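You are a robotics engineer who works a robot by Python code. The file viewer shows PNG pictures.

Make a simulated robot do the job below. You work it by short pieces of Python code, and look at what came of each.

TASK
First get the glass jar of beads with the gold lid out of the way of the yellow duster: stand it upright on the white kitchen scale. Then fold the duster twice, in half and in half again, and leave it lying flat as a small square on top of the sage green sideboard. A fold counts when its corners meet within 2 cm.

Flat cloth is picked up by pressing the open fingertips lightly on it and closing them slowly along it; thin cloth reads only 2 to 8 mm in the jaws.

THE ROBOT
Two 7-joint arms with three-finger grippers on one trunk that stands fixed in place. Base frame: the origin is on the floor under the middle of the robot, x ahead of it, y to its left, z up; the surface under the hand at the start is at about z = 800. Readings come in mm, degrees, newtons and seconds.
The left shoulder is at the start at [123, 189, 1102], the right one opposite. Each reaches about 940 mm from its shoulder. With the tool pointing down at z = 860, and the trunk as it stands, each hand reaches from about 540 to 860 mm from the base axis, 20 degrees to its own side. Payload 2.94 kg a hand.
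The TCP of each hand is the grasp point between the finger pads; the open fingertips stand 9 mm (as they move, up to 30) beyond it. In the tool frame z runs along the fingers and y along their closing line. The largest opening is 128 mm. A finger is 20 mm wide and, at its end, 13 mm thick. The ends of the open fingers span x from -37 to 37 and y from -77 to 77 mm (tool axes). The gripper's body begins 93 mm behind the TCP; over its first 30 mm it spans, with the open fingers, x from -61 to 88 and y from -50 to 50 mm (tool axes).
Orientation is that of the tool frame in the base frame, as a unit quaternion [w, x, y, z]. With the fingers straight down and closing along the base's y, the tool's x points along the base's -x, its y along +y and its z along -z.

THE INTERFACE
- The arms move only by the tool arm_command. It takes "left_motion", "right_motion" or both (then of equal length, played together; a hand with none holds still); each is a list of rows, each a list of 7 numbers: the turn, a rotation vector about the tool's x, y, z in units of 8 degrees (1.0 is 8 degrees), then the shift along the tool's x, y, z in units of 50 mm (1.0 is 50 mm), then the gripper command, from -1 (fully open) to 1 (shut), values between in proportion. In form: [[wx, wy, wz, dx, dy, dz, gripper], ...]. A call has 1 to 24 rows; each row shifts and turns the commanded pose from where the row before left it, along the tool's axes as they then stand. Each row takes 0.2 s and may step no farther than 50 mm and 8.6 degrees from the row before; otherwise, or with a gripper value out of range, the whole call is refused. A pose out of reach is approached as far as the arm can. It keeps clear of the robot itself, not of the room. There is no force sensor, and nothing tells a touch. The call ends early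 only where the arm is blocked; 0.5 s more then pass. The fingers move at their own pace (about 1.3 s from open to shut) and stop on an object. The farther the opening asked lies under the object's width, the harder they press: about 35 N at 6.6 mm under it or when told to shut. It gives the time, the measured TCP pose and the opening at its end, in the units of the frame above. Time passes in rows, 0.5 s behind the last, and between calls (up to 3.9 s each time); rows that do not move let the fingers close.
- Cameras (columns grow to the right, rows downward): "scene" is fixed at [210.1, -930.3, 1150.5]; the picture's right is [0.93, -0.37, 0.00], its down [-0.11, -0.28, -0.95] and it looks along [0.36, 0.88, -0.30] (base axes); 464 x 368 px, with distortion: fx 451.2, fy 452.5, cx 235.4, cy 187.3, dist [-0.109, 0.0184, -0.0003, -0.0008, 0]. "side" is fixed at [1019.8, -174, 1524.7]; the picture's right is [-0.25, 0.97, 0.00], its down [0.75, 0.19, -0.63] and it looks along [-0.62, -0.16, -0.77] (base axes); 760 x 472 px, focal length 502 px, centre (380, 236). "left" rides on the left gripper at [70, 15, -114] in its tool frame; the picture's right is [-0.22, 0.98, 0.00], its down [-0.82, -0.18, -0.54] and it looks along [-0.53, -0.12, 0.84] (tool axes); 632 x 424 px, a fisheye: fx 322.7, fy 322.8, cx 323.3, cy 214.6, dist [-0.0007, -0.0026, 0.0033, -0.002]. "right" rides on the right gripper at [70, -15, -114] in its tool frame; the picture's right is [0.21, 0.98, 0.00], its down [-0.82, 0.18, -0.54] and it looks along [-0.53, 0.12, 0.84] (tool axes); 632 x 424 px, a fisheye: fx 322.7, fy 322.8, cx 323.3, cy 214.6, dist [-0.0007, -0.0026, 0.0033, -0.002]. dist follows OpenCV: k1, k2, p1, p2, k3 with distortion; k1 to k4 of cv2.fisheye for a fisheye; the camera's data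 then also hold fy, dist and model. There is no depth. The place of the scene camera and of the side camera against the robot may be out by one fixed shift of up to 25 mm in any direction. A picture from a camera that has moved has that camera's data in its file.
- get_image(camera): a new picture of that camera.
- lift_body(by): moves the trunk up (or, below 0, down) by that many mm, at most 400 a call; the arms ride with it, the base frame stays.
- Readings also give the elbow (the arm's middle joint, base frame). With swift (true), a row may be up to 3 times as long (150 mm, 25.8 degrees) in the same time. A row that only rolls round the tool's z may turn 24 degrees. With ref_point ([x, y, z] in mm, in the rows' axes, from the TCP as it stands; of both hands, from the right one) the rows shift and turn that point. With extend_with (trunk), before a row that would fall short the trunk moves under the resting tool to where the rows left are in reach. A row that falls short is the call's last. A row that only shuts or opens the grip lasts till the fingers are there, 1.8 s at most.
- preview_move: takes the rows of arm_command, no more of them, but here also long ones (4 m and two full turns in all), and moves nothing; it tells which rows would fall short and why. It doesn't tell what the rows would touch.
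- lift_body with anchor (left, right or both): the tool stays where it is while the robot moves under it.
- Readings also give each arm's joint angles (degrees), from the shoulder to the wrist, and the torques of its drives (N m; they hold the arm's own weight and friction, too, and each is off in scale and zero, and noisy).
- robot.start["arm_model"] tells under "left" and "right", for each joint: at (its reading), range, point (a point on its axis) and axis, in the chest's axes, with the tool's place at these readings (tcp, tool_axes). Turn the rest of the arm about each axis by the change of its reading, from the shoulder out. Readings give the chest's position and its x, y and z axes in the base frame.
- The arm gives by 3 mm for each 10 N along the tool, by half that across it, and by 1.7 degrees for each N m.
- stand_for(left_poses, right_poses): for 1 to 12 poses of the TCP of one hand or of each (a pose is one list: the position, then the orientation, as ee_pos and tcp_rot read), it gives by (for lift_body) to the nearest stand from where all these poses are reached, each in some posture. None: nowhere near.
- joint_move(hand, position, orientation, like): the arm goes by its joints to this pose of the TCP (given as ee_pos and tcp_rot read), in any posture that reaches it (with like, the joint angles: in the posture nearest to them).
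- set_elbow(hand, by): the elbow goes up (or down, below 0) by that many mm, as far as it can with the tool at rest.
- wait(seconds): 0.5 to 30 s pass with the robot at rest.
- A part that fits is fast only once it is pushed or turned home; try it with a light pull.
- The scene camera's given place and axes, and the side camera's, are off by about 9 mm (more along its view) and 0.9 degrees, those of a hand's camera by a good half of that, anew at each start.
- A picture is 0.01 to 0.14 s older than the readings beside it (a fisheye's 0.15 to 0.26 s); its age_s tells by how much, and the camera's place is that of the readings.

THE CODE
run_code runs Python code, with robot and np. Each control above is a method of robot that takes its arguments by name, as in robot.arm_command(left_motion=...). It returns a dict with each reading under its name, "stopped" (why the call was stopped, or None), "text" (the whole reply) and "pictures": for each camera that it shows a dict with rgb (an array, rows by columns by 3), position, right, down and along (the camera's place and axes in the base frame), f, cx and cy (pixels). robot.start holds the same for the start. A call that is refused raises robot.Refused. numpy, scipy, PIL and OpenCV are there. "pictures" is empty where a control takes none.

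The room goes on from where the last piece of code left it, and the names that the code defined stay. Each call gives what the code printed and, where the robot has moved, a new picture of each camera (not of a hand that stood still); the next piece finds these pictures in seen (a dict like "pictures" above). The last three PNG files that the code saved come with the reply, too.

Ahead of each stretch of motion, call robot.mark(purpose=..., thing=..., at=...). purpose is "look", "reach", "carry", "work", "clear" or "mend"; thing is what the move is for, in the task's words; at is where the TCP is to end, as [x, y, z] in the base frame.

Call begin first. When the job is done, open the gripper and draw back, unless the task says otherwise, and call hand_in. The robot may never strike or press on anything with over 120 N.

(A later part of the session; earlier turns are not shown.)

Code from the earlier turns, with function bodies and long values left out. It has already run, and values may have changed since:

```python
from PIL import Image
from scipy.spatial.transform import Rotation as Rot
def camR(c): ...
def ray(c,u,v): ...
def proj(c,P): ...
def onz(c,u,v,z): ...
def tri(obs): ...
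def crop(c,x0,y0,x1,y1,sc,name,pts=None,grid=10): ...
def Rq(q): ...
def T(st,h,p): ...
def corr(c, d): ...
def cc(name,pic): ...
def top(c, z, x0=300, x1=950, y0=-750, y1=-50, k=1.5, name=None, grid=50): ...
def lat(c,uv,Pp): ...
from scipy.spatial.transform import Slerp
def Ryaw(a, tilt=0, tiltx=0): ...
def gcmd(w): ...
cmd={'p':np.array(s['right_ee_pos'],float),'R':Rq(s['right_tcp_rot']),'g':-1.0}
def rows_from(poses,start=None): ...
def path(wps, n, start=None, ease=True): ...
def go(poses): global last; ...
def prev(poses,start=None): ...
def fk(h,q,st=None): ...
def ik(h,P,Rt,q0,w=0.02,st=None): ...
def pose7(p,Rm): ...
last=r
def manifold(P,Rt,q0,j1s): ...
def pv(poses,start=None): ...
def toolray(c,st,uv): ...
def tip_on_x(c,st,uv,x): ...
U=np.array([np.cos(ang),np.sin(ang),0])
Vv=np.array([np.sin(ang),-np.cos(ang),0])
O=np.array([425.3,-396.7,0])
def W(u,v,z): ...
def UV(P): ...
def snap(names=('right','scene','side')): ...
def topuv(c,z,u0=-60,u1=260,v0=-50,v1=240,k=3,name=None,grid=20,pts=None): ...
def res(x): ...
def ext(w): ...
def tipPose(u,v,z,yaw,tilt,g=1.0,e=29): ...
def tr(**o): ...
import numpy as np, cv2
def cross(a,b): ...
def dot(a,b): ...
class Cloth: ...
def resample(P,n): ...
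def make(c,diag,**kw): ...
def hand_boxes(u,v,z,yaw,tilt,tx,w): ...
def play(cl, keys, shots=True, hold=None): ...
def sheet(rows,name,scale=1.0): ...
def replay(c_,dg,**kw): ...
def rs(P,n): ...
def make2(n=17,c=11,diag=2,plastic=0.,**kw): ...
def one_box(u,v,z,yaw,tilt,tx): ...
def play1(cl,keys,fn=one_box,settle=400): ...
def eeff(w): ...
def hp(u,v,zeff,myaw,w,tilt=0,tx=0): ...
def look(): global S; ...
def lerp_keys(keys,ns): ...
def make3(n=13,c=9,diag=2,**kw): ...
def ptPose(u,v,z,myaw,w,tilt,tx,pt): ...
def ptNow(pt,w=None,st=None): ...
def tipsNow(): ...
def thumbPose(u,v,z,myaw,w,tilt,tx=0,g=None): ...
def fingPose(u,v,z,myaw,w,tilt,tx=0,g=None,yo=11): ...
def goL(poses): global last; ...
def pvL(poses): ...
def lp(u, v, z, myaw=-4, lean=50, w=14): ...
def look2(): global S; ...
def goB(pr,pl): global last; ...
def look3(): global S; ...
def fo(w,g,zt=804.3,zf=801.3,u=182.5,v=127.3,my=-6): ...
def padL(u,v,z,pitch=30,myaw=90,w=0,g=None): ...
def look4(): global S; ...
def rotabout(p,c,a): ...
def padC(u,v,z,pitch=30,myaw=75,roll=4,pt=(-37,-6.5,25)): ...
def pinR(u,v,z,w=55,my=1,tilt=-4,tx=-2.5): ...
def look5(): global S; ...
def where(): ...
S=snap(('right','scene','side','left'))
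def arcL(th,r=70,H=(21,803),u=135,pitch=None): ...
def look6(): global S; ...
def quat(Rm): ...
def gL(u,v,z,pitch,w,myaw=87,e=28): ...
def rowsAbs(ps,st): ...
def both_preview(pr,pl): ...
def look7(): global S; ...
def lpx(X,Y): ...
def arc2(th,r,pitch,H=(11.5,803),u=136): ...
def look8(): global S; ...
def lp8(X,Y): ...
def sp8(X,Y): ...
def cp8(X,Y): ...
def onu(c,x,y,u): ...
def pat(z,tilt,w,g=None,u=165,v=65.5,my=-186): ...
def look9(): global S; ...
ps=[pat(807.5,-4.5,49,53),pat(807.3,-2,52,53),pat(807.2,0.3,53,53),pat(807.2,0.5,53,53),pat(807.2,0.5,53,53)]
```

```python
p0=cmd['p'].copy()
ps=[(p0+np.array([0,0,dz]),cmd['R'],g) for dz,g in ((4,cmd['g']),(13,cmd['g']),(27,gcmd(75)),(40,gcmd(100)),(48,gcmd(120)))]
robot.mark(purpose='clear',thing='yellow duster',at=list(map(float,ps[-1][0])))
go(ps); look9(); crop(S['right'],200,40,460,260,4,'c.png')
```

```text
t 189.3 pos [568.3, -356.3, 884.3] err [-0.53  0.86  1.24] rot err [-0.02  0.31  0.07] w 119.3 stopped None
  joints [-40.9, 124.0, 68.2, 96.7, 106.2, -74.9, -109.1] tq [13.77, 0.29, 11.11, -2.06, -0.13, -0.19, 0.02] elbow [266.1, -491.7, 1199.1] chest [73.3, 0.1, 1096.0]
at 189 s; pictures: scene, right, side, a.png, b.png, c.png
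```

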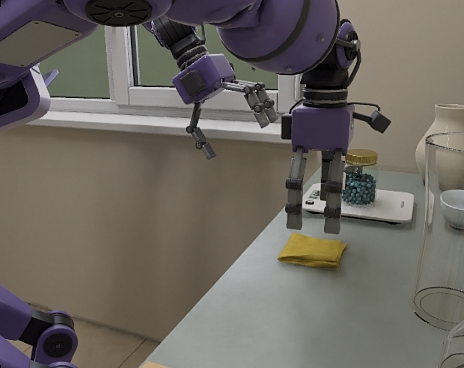

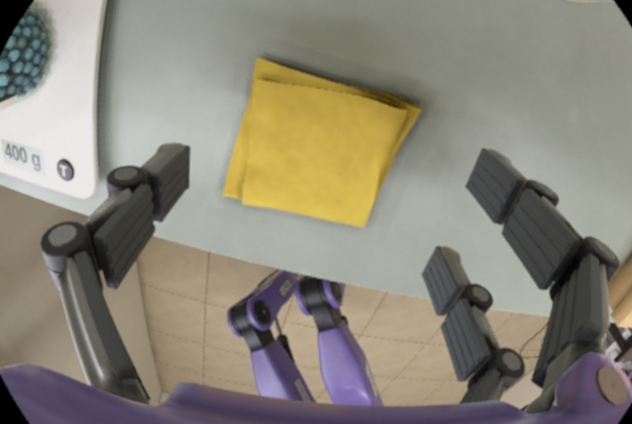

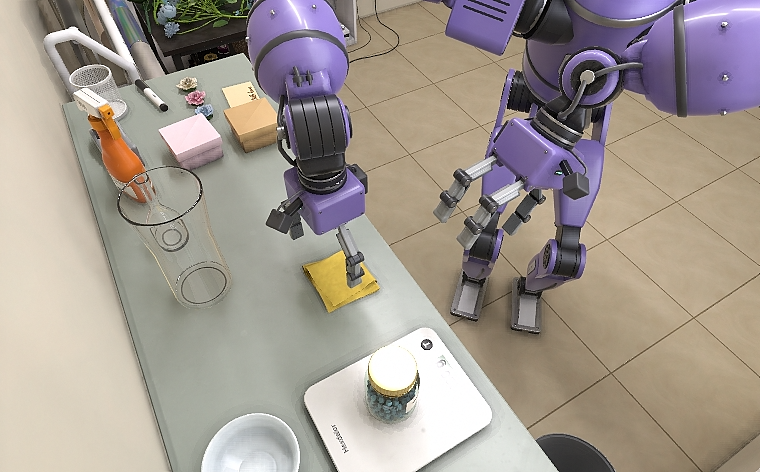

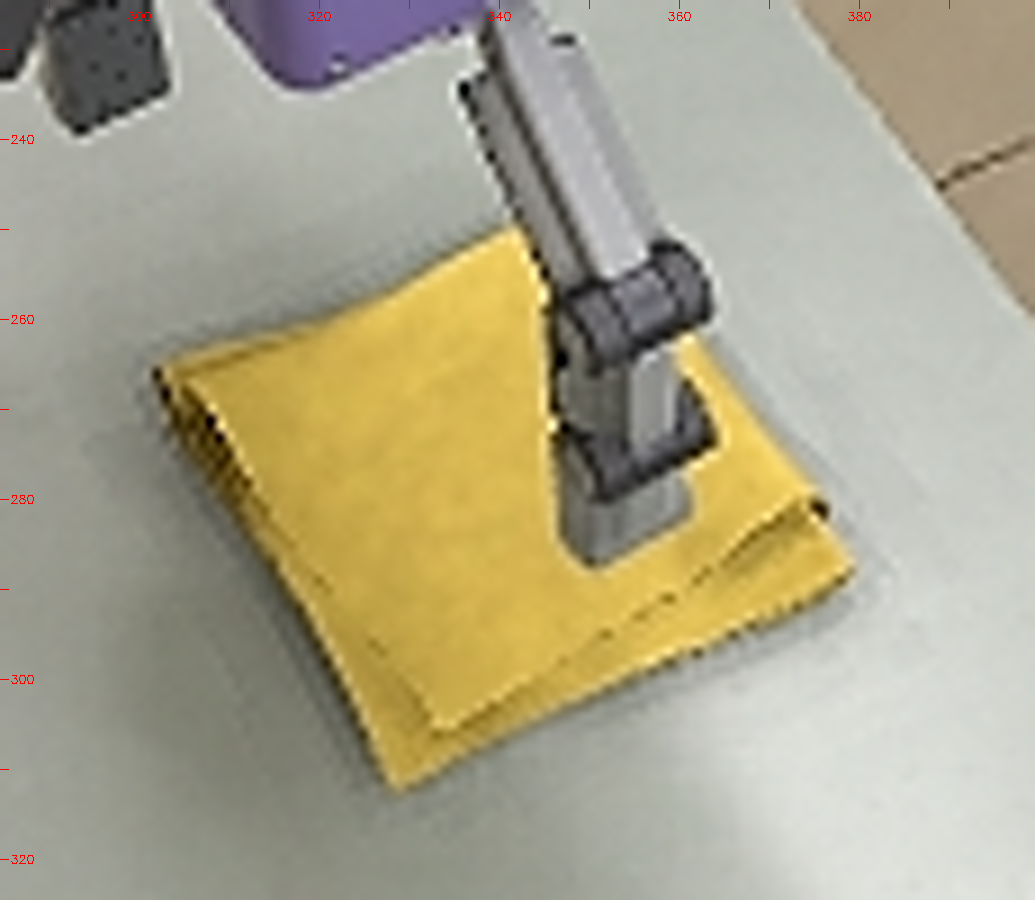

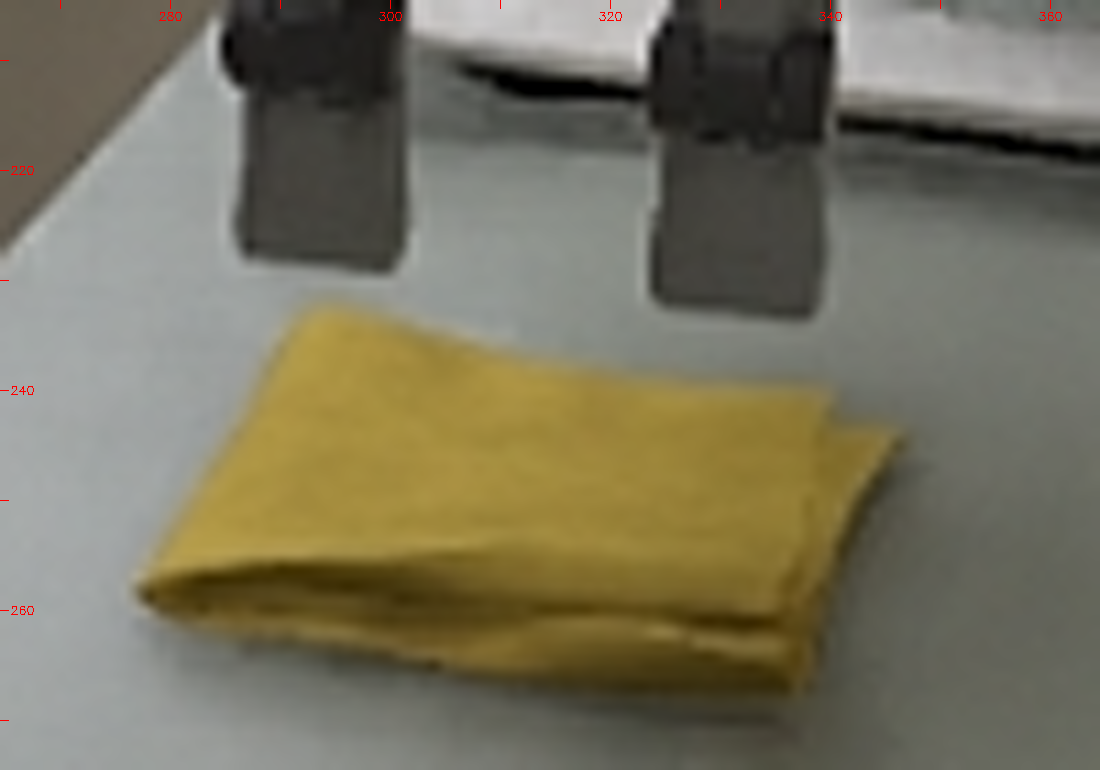

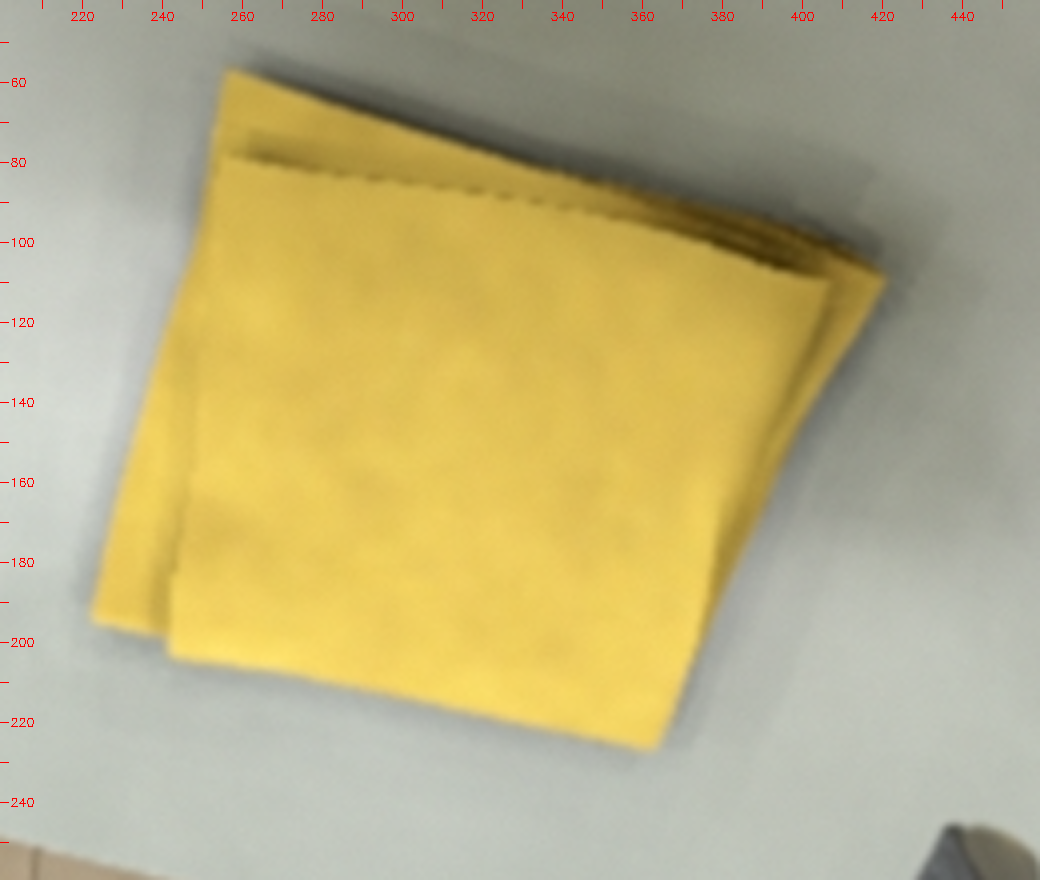

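```python
print('A',tr(side=(328.6,312.8),right=(256.3,56.3)),tr(side=(328.6,312.8),scene=(347,243.3)))
print('B',tr(side=(333.5,305.8),right=(254.5,78)),tr(side=(333.5,305.8),scene=(340.5,240)))
print('lower apex',tr(side=(301.5,265.5),right=(421.5,109)),tr(side=(301.5,265.5),scene=(335.8,264)))
print('upper apex',tr(side=(305.5,266.5),right=(407,109.5)),tr(side=(305.5,266.5),scene=(335.3,259.5)))
print('upper top',onu(S['scene'],335.5,255,110),onu(S['scene'],312,253,105))
print('crease inner',tr(side=(379.5,287.7),right=(221.8,195)),'outer',tr(side=(376,280.5),right=(241.5,203.8)))
print('crease tube',tr(scene=(276.7,258.3),right=(363.5,227.5)))
print('outer loop top',tr(side=(373,279.5),scene=(295,232)))
def enh(c,x0,y0,x1,y1,sc,name,n=12,cam='right'):
    acc=np.mean([robot.get_image(camera=cam)['pictures'][cam]['rgb'][y0:y1,x0:x1].astype(float) for _ in range(n)],axis=0)
    im=cv2.resize(acc,None,fx=sc,fy=sc,interpolation=cv2.INTER_CUBIC); im=np.clip((np.clip(im,0,255)/255)**0.65*255,0,255).astype(np.uint8); Image.fromarray(im).save(name)
enh(S['right'],240,45,340,100,12,'a.png')
enh(S['scene'],325,232,355,272,24,'b.png',cam='scene')
enh(S['left'],360,115,460,200,11,'c.png',cam='left')
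```

```text
A (array([187.01, 105.82, 803.03]), [0.1, 0.1]) (array([187.18, 105.57, 803.42]), [0.3, 0.3])
B (array([183.4 ,  94.84, 810.68]), [0.1, 0.1]) (array([182.78,  94.8 , 809.58]), [0.1, 0.1])
lower apex (array([ 90.83, 109.98, 817.38]), [0.5, 0.5]) (array([ 87.92, 109.23, 813.61]), [0.5, 0.5])
upper apex (array([100.84, 106.87, 824.3 ]), [0.2, 0.2]) (array([ 95.64, 105.61, 816.95]), [0.4, 0.4])
upper top [110.   102.9  817.06] [105.    67.6  816.05]
crease inner (array([187.16,  13.87, 809.41]), [0.4, 0.4]) outer (array([172.73,  12.61, 810.96]), [0.2, 0.2])
crease tube (array([ 87.56,  16.89, 805.06]), [0.3, 0.3])
outer loop top (array([171.77,  18.17, 816.  ]), [0.7, 0.7])
at 189 s; pictures: a.png, b.png, c.png
```

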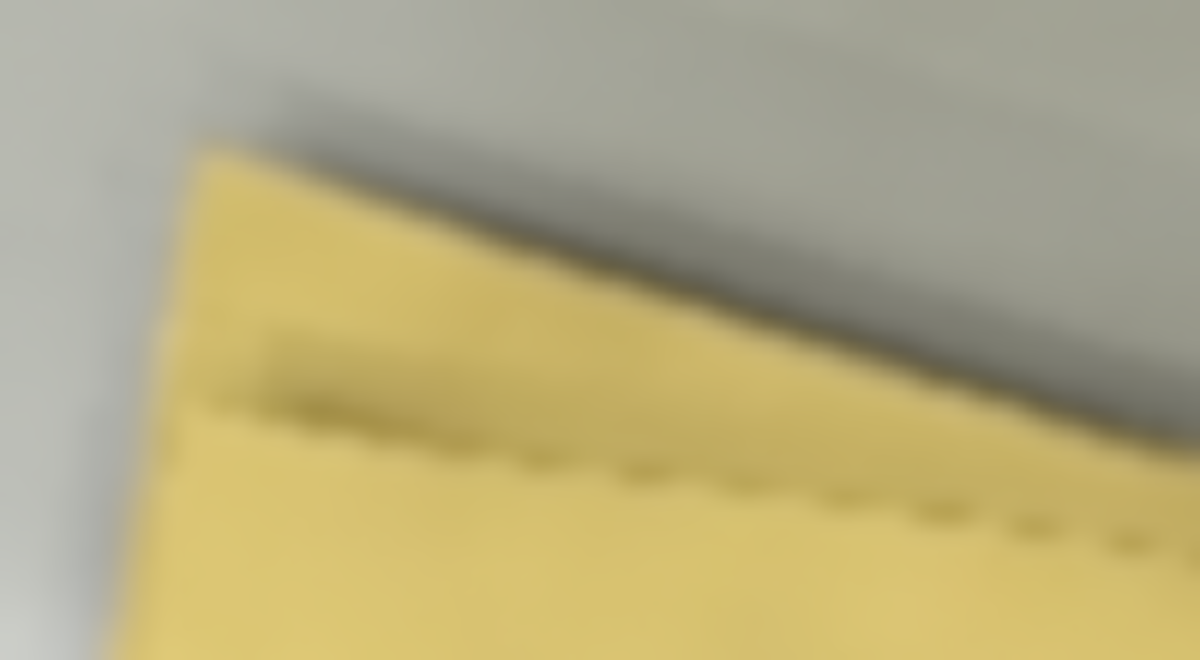

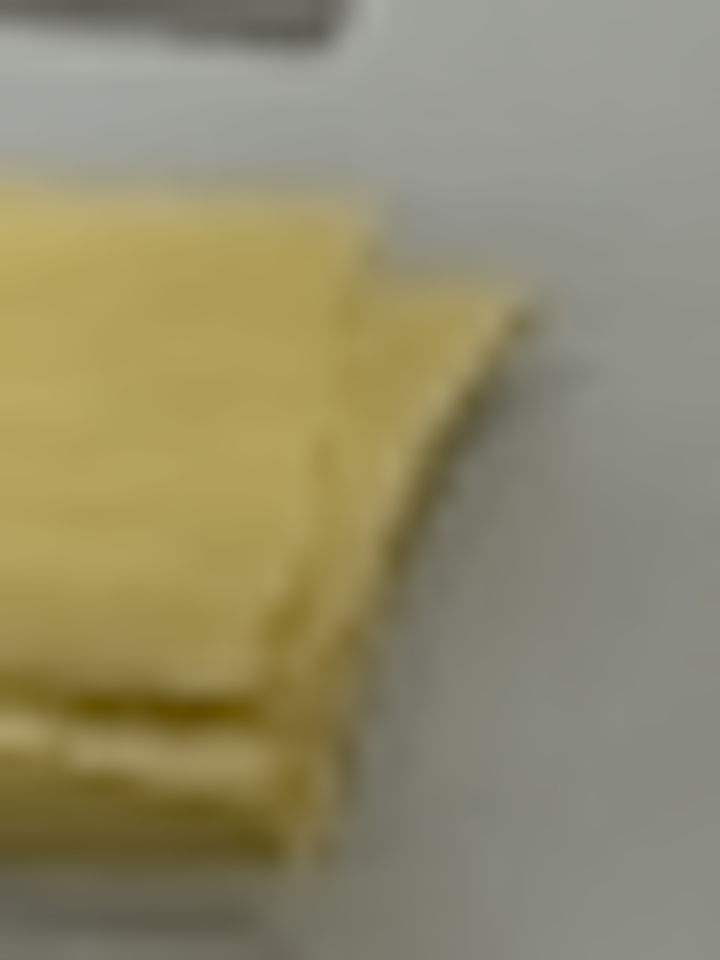

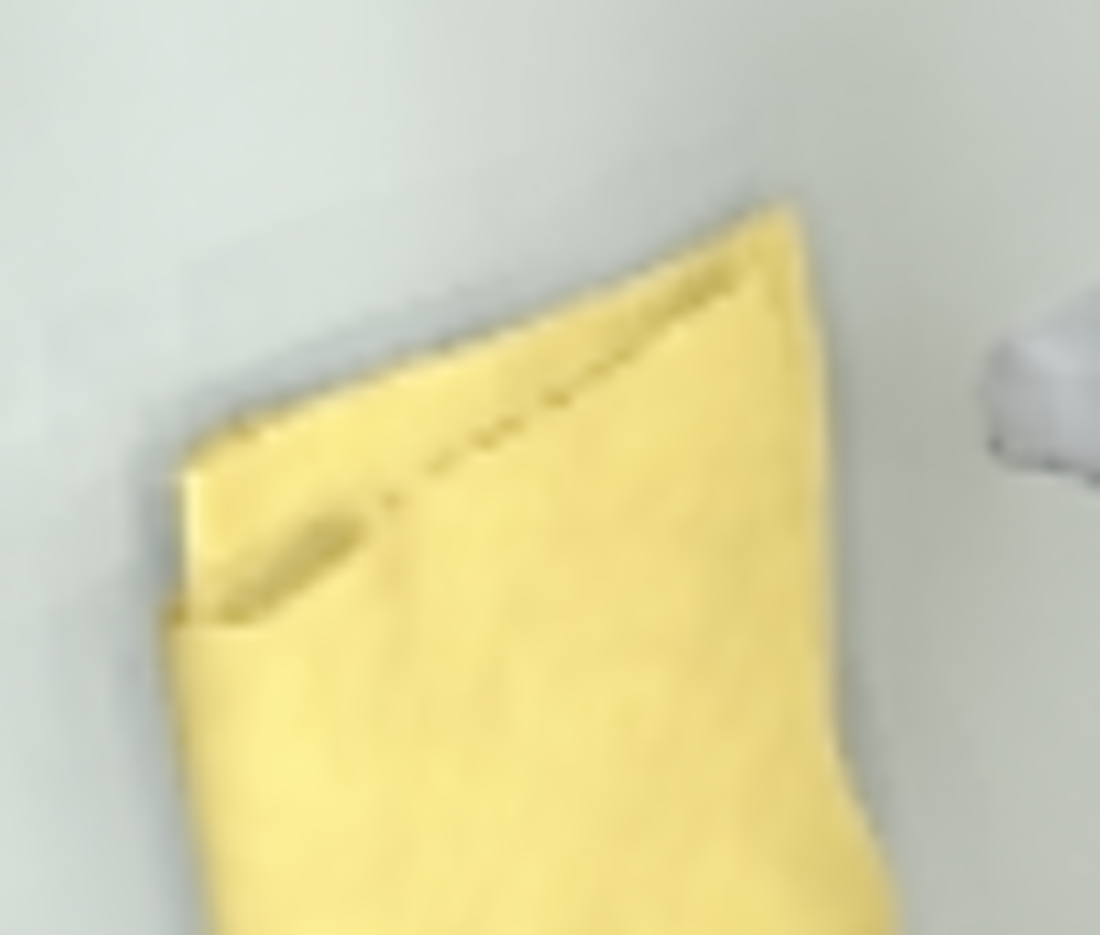

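```python
def avg(cam,n=25): return np.mean([robot.get_image(camera=cam)['pictures'][cam]['rgb'].astype(float) for _ in range(n)],axis=0)
out=[]
for cam in ('right','scene','side'):
    c=dict(S[cam]); a=avg(cam); c['rgb']=a.astype(np.float32)
    us=np.arange(200,120,-0.1); vs=np.arange(120,90,-0.1)
    Ug,Vg=np.meshgrid(us,vs); Pp=O+Ug.reshape(-1,1)*U+Vg.reshape(-1,1)*Vv+[0,0,802]
    uv=proj(c,Pp).reshape(*Ug.shape,2).astype(np.float32)
    im=cv2.remap(c['rgb'],uv[...,0],uv[...,1],cv2.INTER_CUBIC)
    ch=(im[...,0]-im[...,2])/(im[...,0]+im[...,2]+1); ch=np.clip(ch/0.6,0,1)*255
    row=np.hstack([np.clip(im*1.2,0,255),np.dstack([ch]*3)]).astype(np.uint8).copy()
    for u in range(130,200,10):
        for o in (0,800):
            x=int((200-u)*10)+o; cv2.line(row,(x,0),(x,12),(255,0,0),1); cv2.putText(row,str(u),(x-12,26),0,.45,(255,0,0),1)
    for v in (110,100): cv2.putText(row,str(v),(2,int((120-v)*10)+4),0,.45,(255,0,0),1)
    out.append(row)
Image.fromarray(np.vstack(out)).save('a.png')
```

```text
at 189 s; pictures: a.png
```

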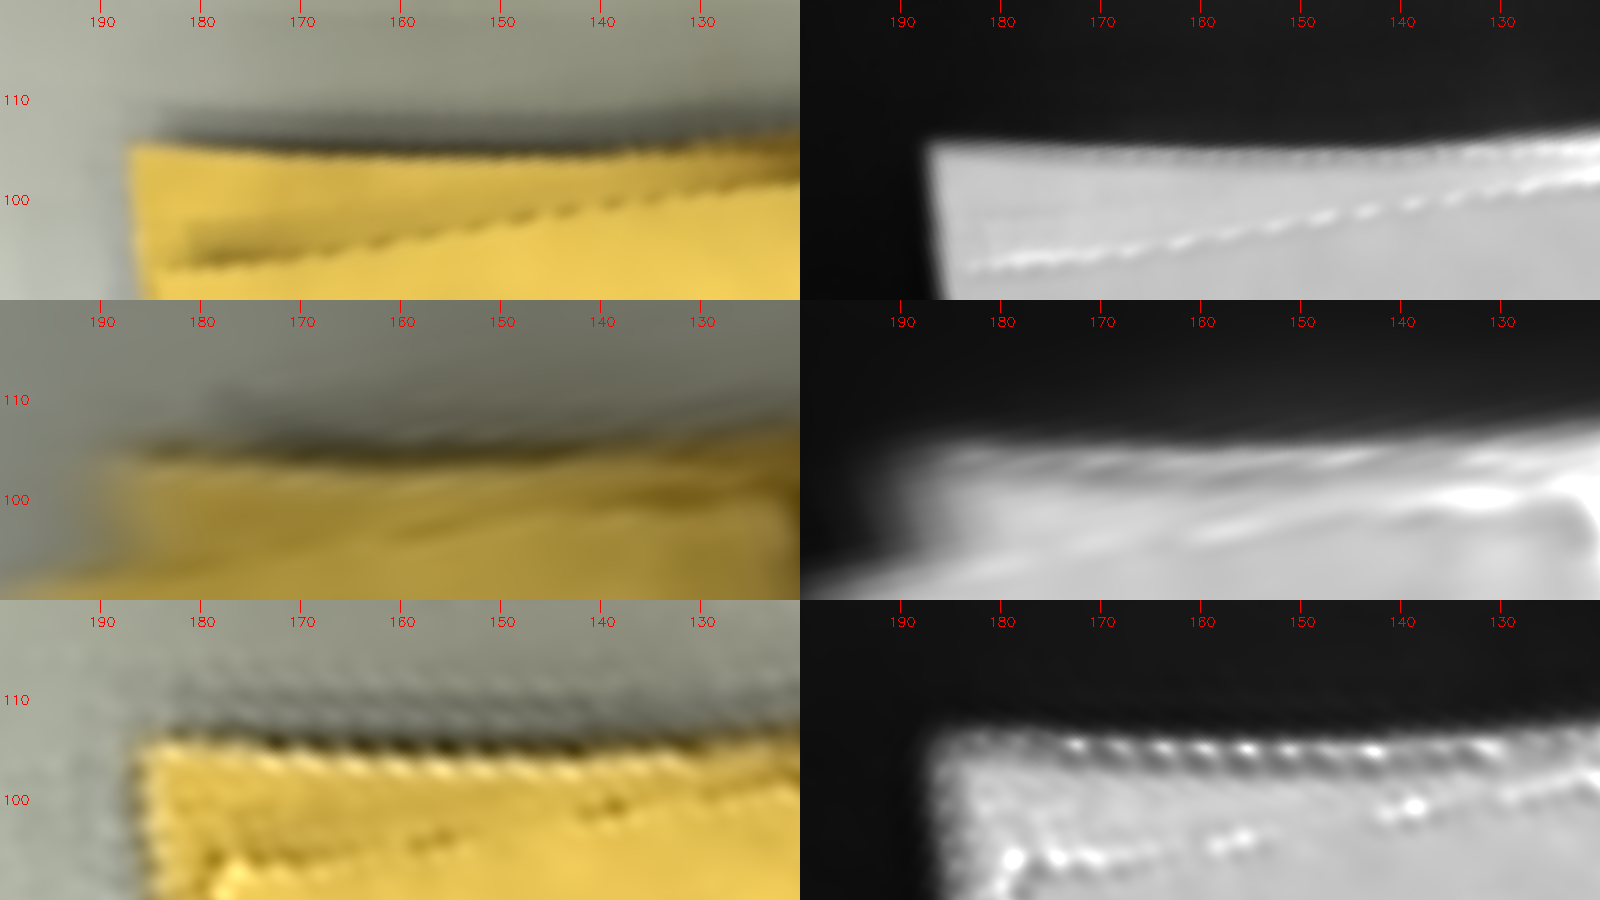

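```python
Rm=Ryaw(186-47,0,-20); tip=W(180,128,842); lk=(tip-13*Rm[:,2],Rm,gcmd(120))
print('cam',UV(lk[0]+Rm@np.array([70,-15,-114])),'wrist',UV(lk[0]-238*Rm[:,2]),[UV(lk[0]+Rm@np.array([x,y,13])) for x,y in [(37,73),(-37,73),(0,-73)]])
ps=path([lk],7); print(pv(ps))
q,e=ik('right',lk[0],Rm,np.array(last['right_joint angles']),st=last); print(np.round(q),e,[np.round(UV(p)) for p in fk('right',q)[2][3:]])
```

```text
cam [206.33 235.05 937.4 ] wrist [ 188.97  213.38 1077.86] [array([111.03, 170.21, 829.35]), array([103.77, 101.05, 854.65]), array([252.6 , 120.37, 842.  ])]
every row is in reach
[ -62.  147.   84.   46.  123.  -94. -137.] 0.11383444868452483 [array([ -44.,  -25., 1130.]), array([  18.,   67., 1120.]), array([ 189.,  213., 1078.]), array([ 187.,  195., 1026.])]
at 189 s; pictures: scene, side
```

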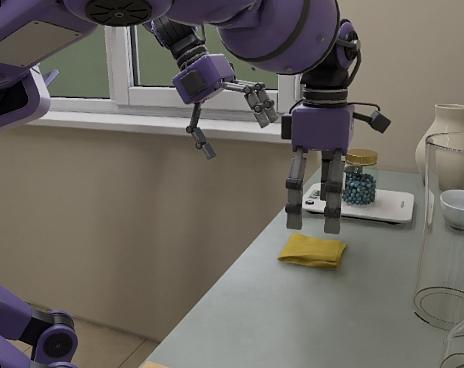

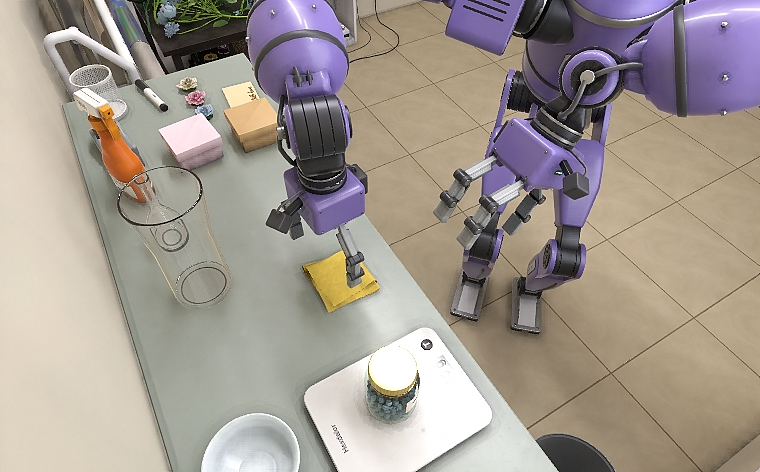

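```python
Rm=Ryaw(186-47,0,-18); tip=W(168,120,835); lk=(tip-13*Rm[:,2],Rm,gcmd(120))
q,e=ik('right',lk[0],Rm,np.array(last['right_joint angles']),st=last); print(np.round(q),e,[np.round(UV(p)) for p in fk('right',q)[2][3:]])
p0=cmd['p']; sl=Slerp([0,1],Rot.from_matrix([cmd['R'],Rm]))
ps=path([((p0+lk[0])/2+np.array([0,0,9]),sl(0.5).as_matrix(),gcmd(120)),lk],7)
for p in ps: print([UV(p[0]+p[1]@np.array([x,y,13])) for x,y in [(37,62),(-37,62),(0,-62)]])
robot.mark(purpose='look',thing='yellow duster',at=list(map(float,lk[0])))
go(ps); S=snap(('right','scene','side'))
pa=proj(S['right'],np.array([W(187,105.7,803),W(174,102.5,801)])); print(pa)
x,y=pa[1].astype(int)
enh(S['right'],x-40,y-30,x+60,y+40,11,'a.png',n=16); crop(S['right'],x-60,y-50,x+170,y+110,5,'b.png')
```

```text
[ -57.  143.   75.   55.  127.  -87. -135.] 0.018943686127501778 [array([ -68.,  -23., 1150.]), array([   0.,   64., 1134.]), array([ 176.,  197., 1074.]), array([ 174.,  180., 1021.])]
[array([ 78.18, 117.79, 867.52]), array([ 70.44,  44.23, 869.92]), array([197.63,  68.06, 869.69])]
[array([ 83.88, 125.79, 863.38]), array([ 76.15,  52.44, 869.39]), array([203.34,  76.18, 867.19])]
[array([ 90.37, 134.77, 857.24]), array([ 82.69,  61.9 , 867.56]), array([209.86,  85.41, 863.  ])]
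[array([ 96.81, 143.64, 849.64]), array([ 89.2 ,  71.44, 863.99]), array([216.33,  94.62, 857.22])]
[array([102.6 , 151.53, 839.99]), array([ 95.07,  80.14, 857.95]), array([222.16, 102.9 , 849.21])]
[array([107.14, 157.65, 830.46]), array([ 99.72,  87.06, 851.38]), array([226.75, 109.41, 841.01])]
[array([110.02, 161.48, 823.57]), array([102.66,  91.48, 846.43]), array([229.66, 113.52, 835.  ])]
t 191.1 pos [633.1, -372.4, 846.4] err [ 0.06  0.12 -0.96] rot err [-0.12 -0.14  0.18] w 119.3 stopped None
  joints [-54.5, 143.3, 68.9, 55.3, 130.1, -86.0, -136.1] tq [18.99, -5.34, 7.91, -3.37, 0.3, -0.4, -0.02] elbow [362.1, -420.6, 1155.7] chest [73.2, 0.1, 1096.0]
[[283.38 157.86]
 [306.45 166.13]]
at 191 s; pictures: scene, right, side, a.png, b.png
```

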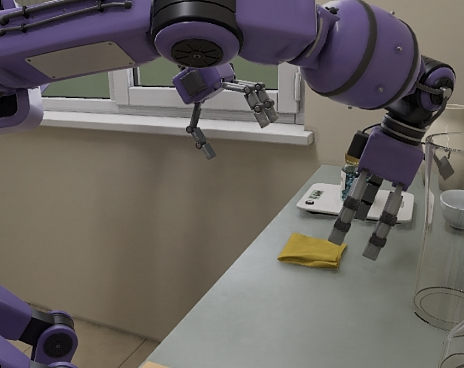

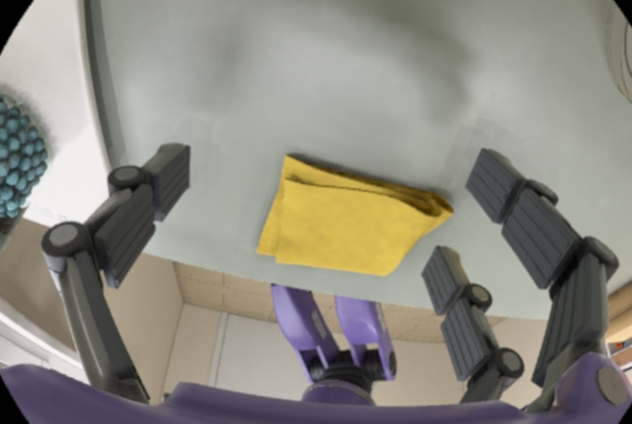

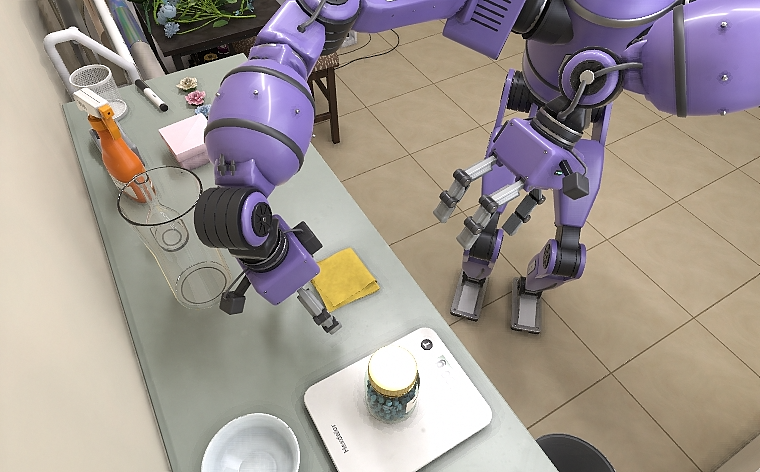

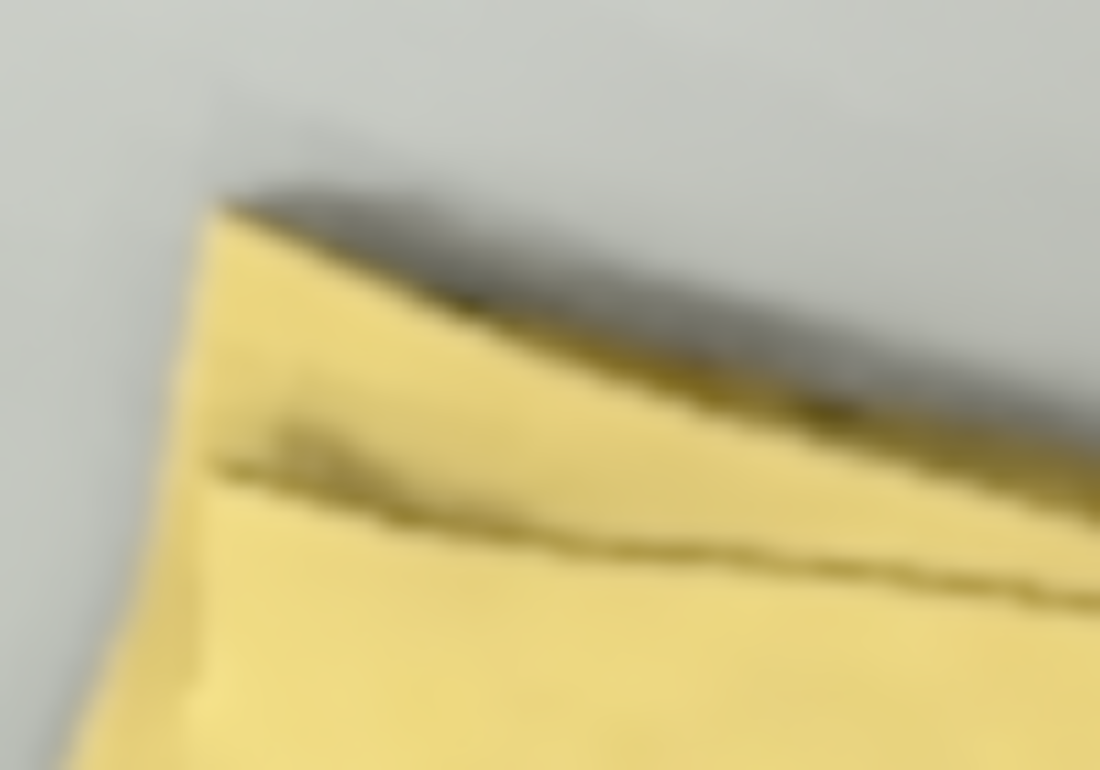

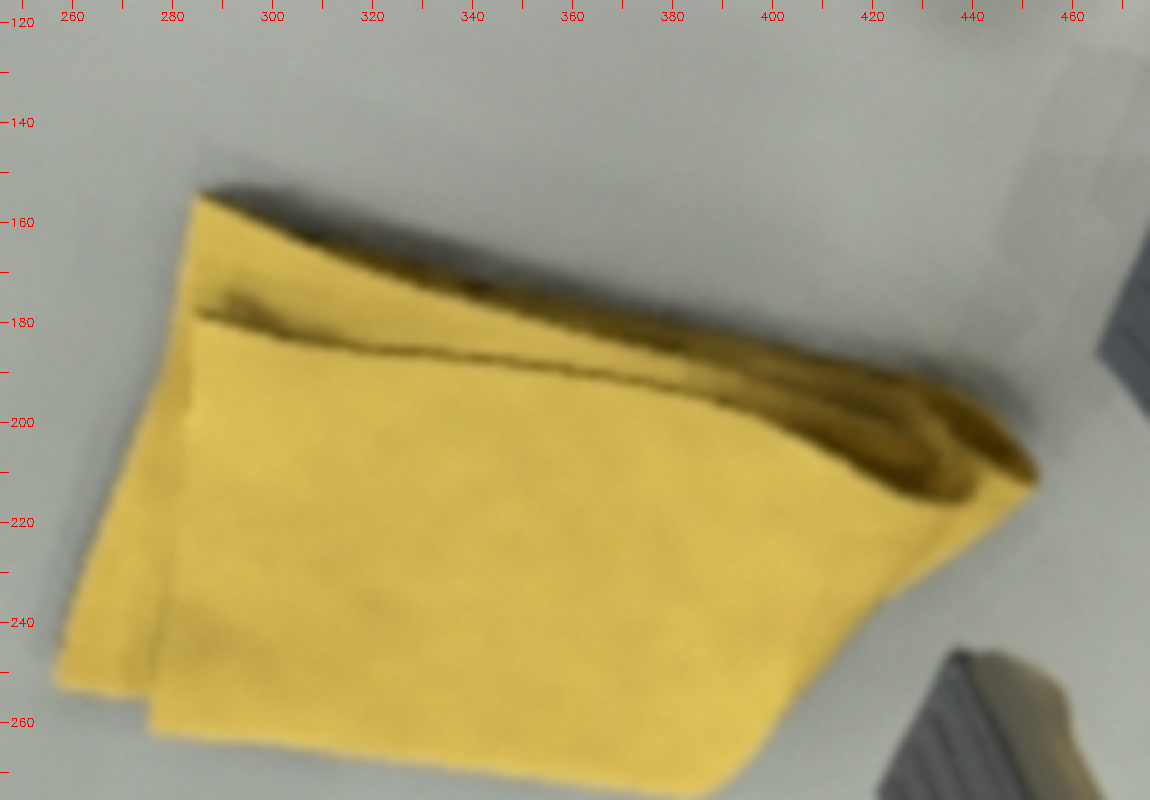

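```python
c=S['right']
print('A',tr(side=(328.6,312.8),right=(285,154)),'B',tr(side=(333.5,305.8),right=(285,178)))
print('lower corners',UV(onz(c,309.5,163.3,802)),'top of bulge',tr(scene=(335.3,255.5),right=(432,216)))
endR=hp(30,-50,945,-186,128)
sl=Slerp([0,1],Rot.from_matrix([cmd['R'],endR[1]]))
ps=path([(W(140,70,895),sl(0.55).as_matrix(),-1.0),endR],12)
print(pv(ps))
robot.mark(purpose='clear',thing='yellow duster',at=list(map(float,endR[0])))
go(ps); S=snap(('right','scene','side'))
crop(S['side'],280,225,500,440,5,'a.png'); crop(S['scene'],260,130,430,285,6,'b.png')
st0=robot.start['pictures']['side']['rgb']; now=S['side']['rgb']
Image.fromarray(np.hstack([st0[:, :520],now[:, :520]])).save('c.png')
```

```text
A (array([186.19, 105.7 , 800.47]), [0.7, 0.7]) B (array([182.39,  94.8 , 806.96]), [1.1, 1.1])
lower corners [173.23 105.91 802.  ] top of bulge (array([103.25, 105.66, 817.97]), [2.3, 2.3])
every row is in reach
t 193.9 pos [413.1, -339.7, 951.5] err [-0.04 -0.03 -1.33] rot err [0.15 0.07 0.11] w 127.4 stopped None
  joints [-30.0, 102.5, 74.7, 126.3, 105.5, -90.4, -95.7] tq [6.09, 6.08, 10.5, -2.34, 0.07, -0.21, -0.12] elbow [148.1, -547.9, 1180.8] chest [73.5, 0.1, 1098.4]
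at 194 s; pictures: scene, right, side, a.png, b.png, c.png
```

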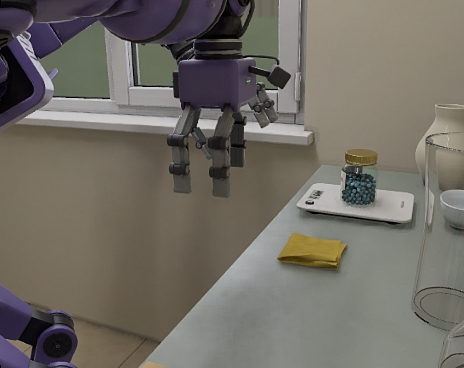

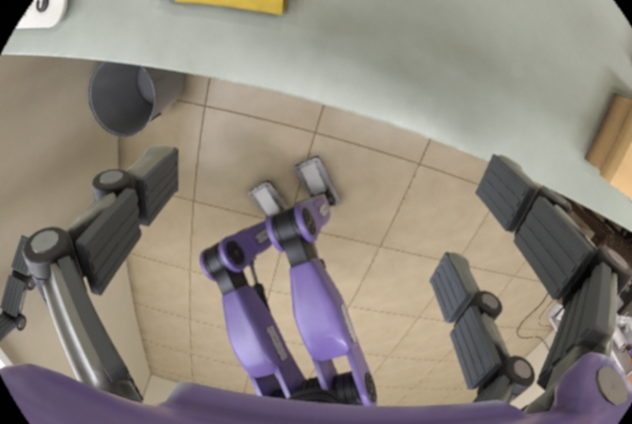

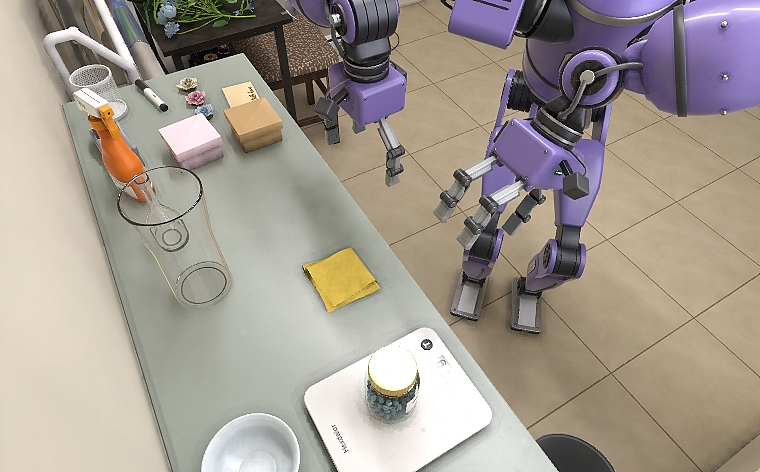

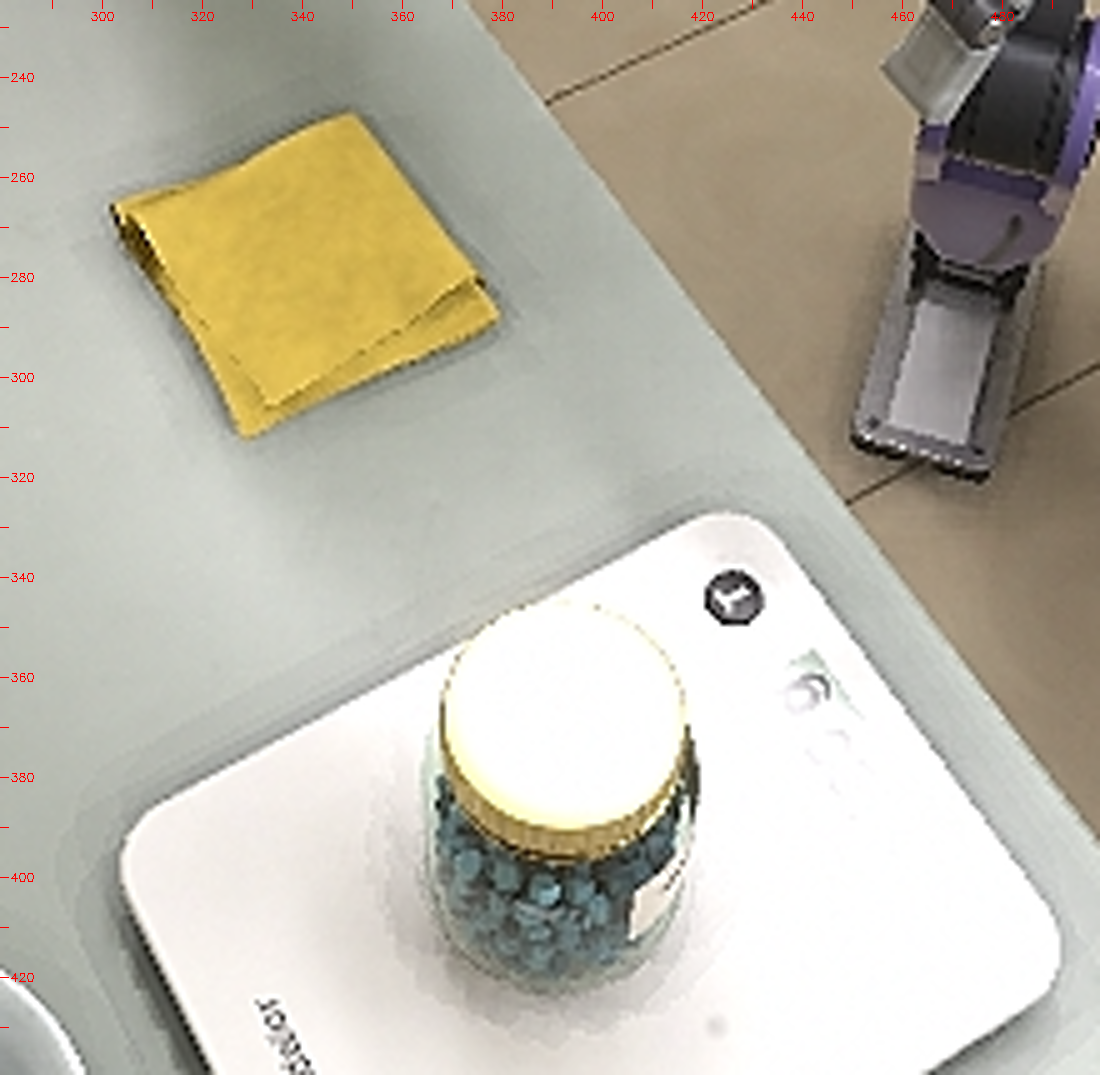

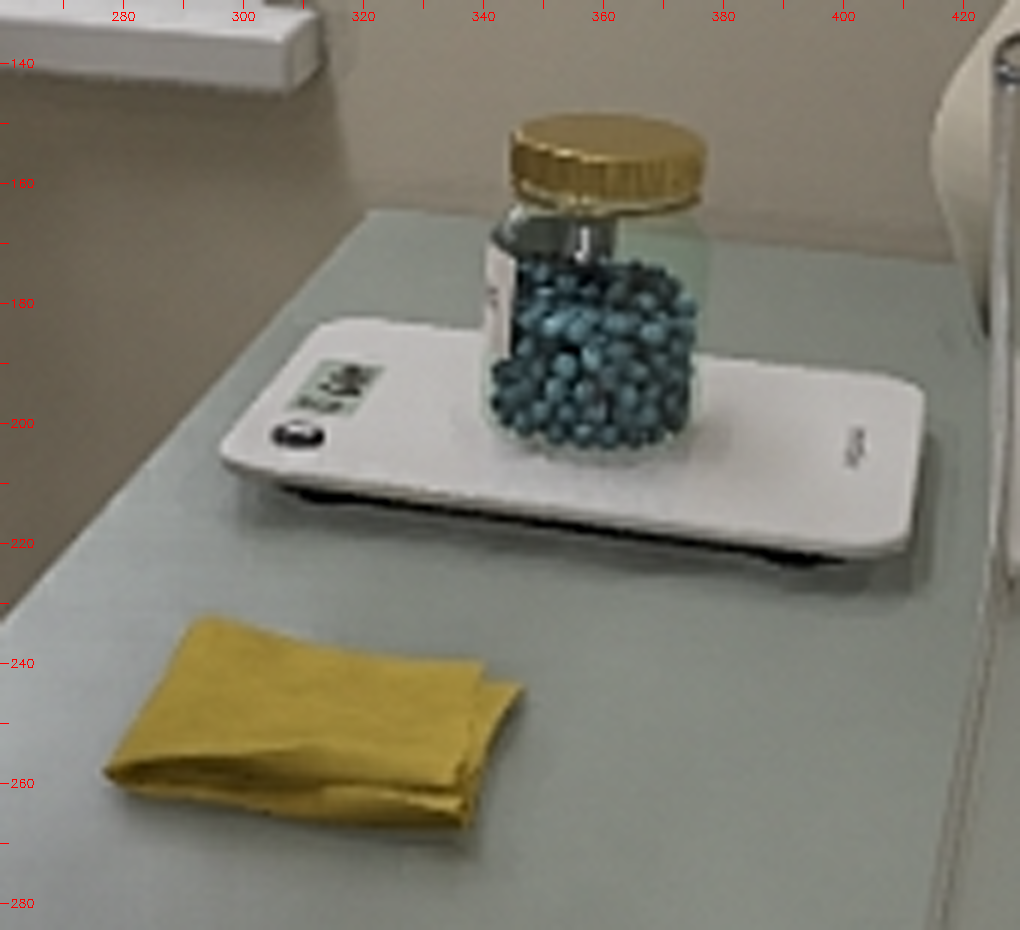

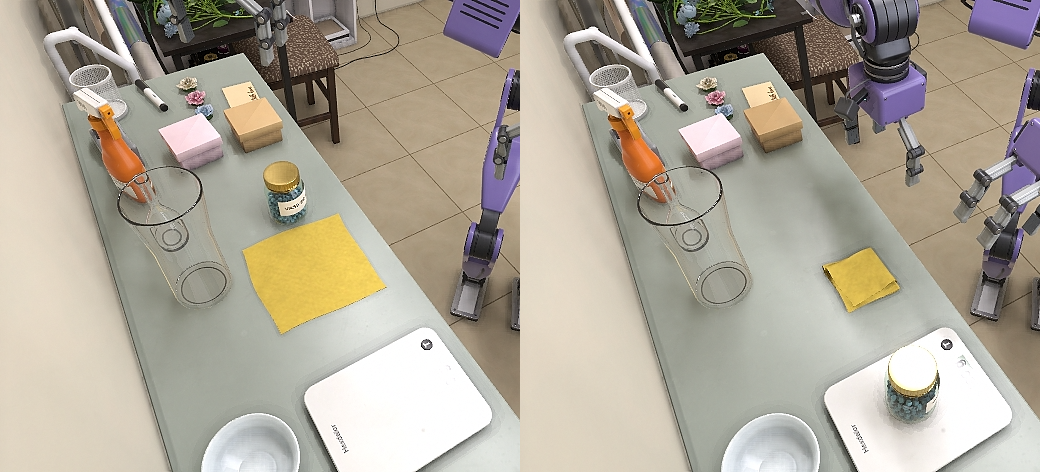

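Request:
hand_in()

```text
Handed in.
```

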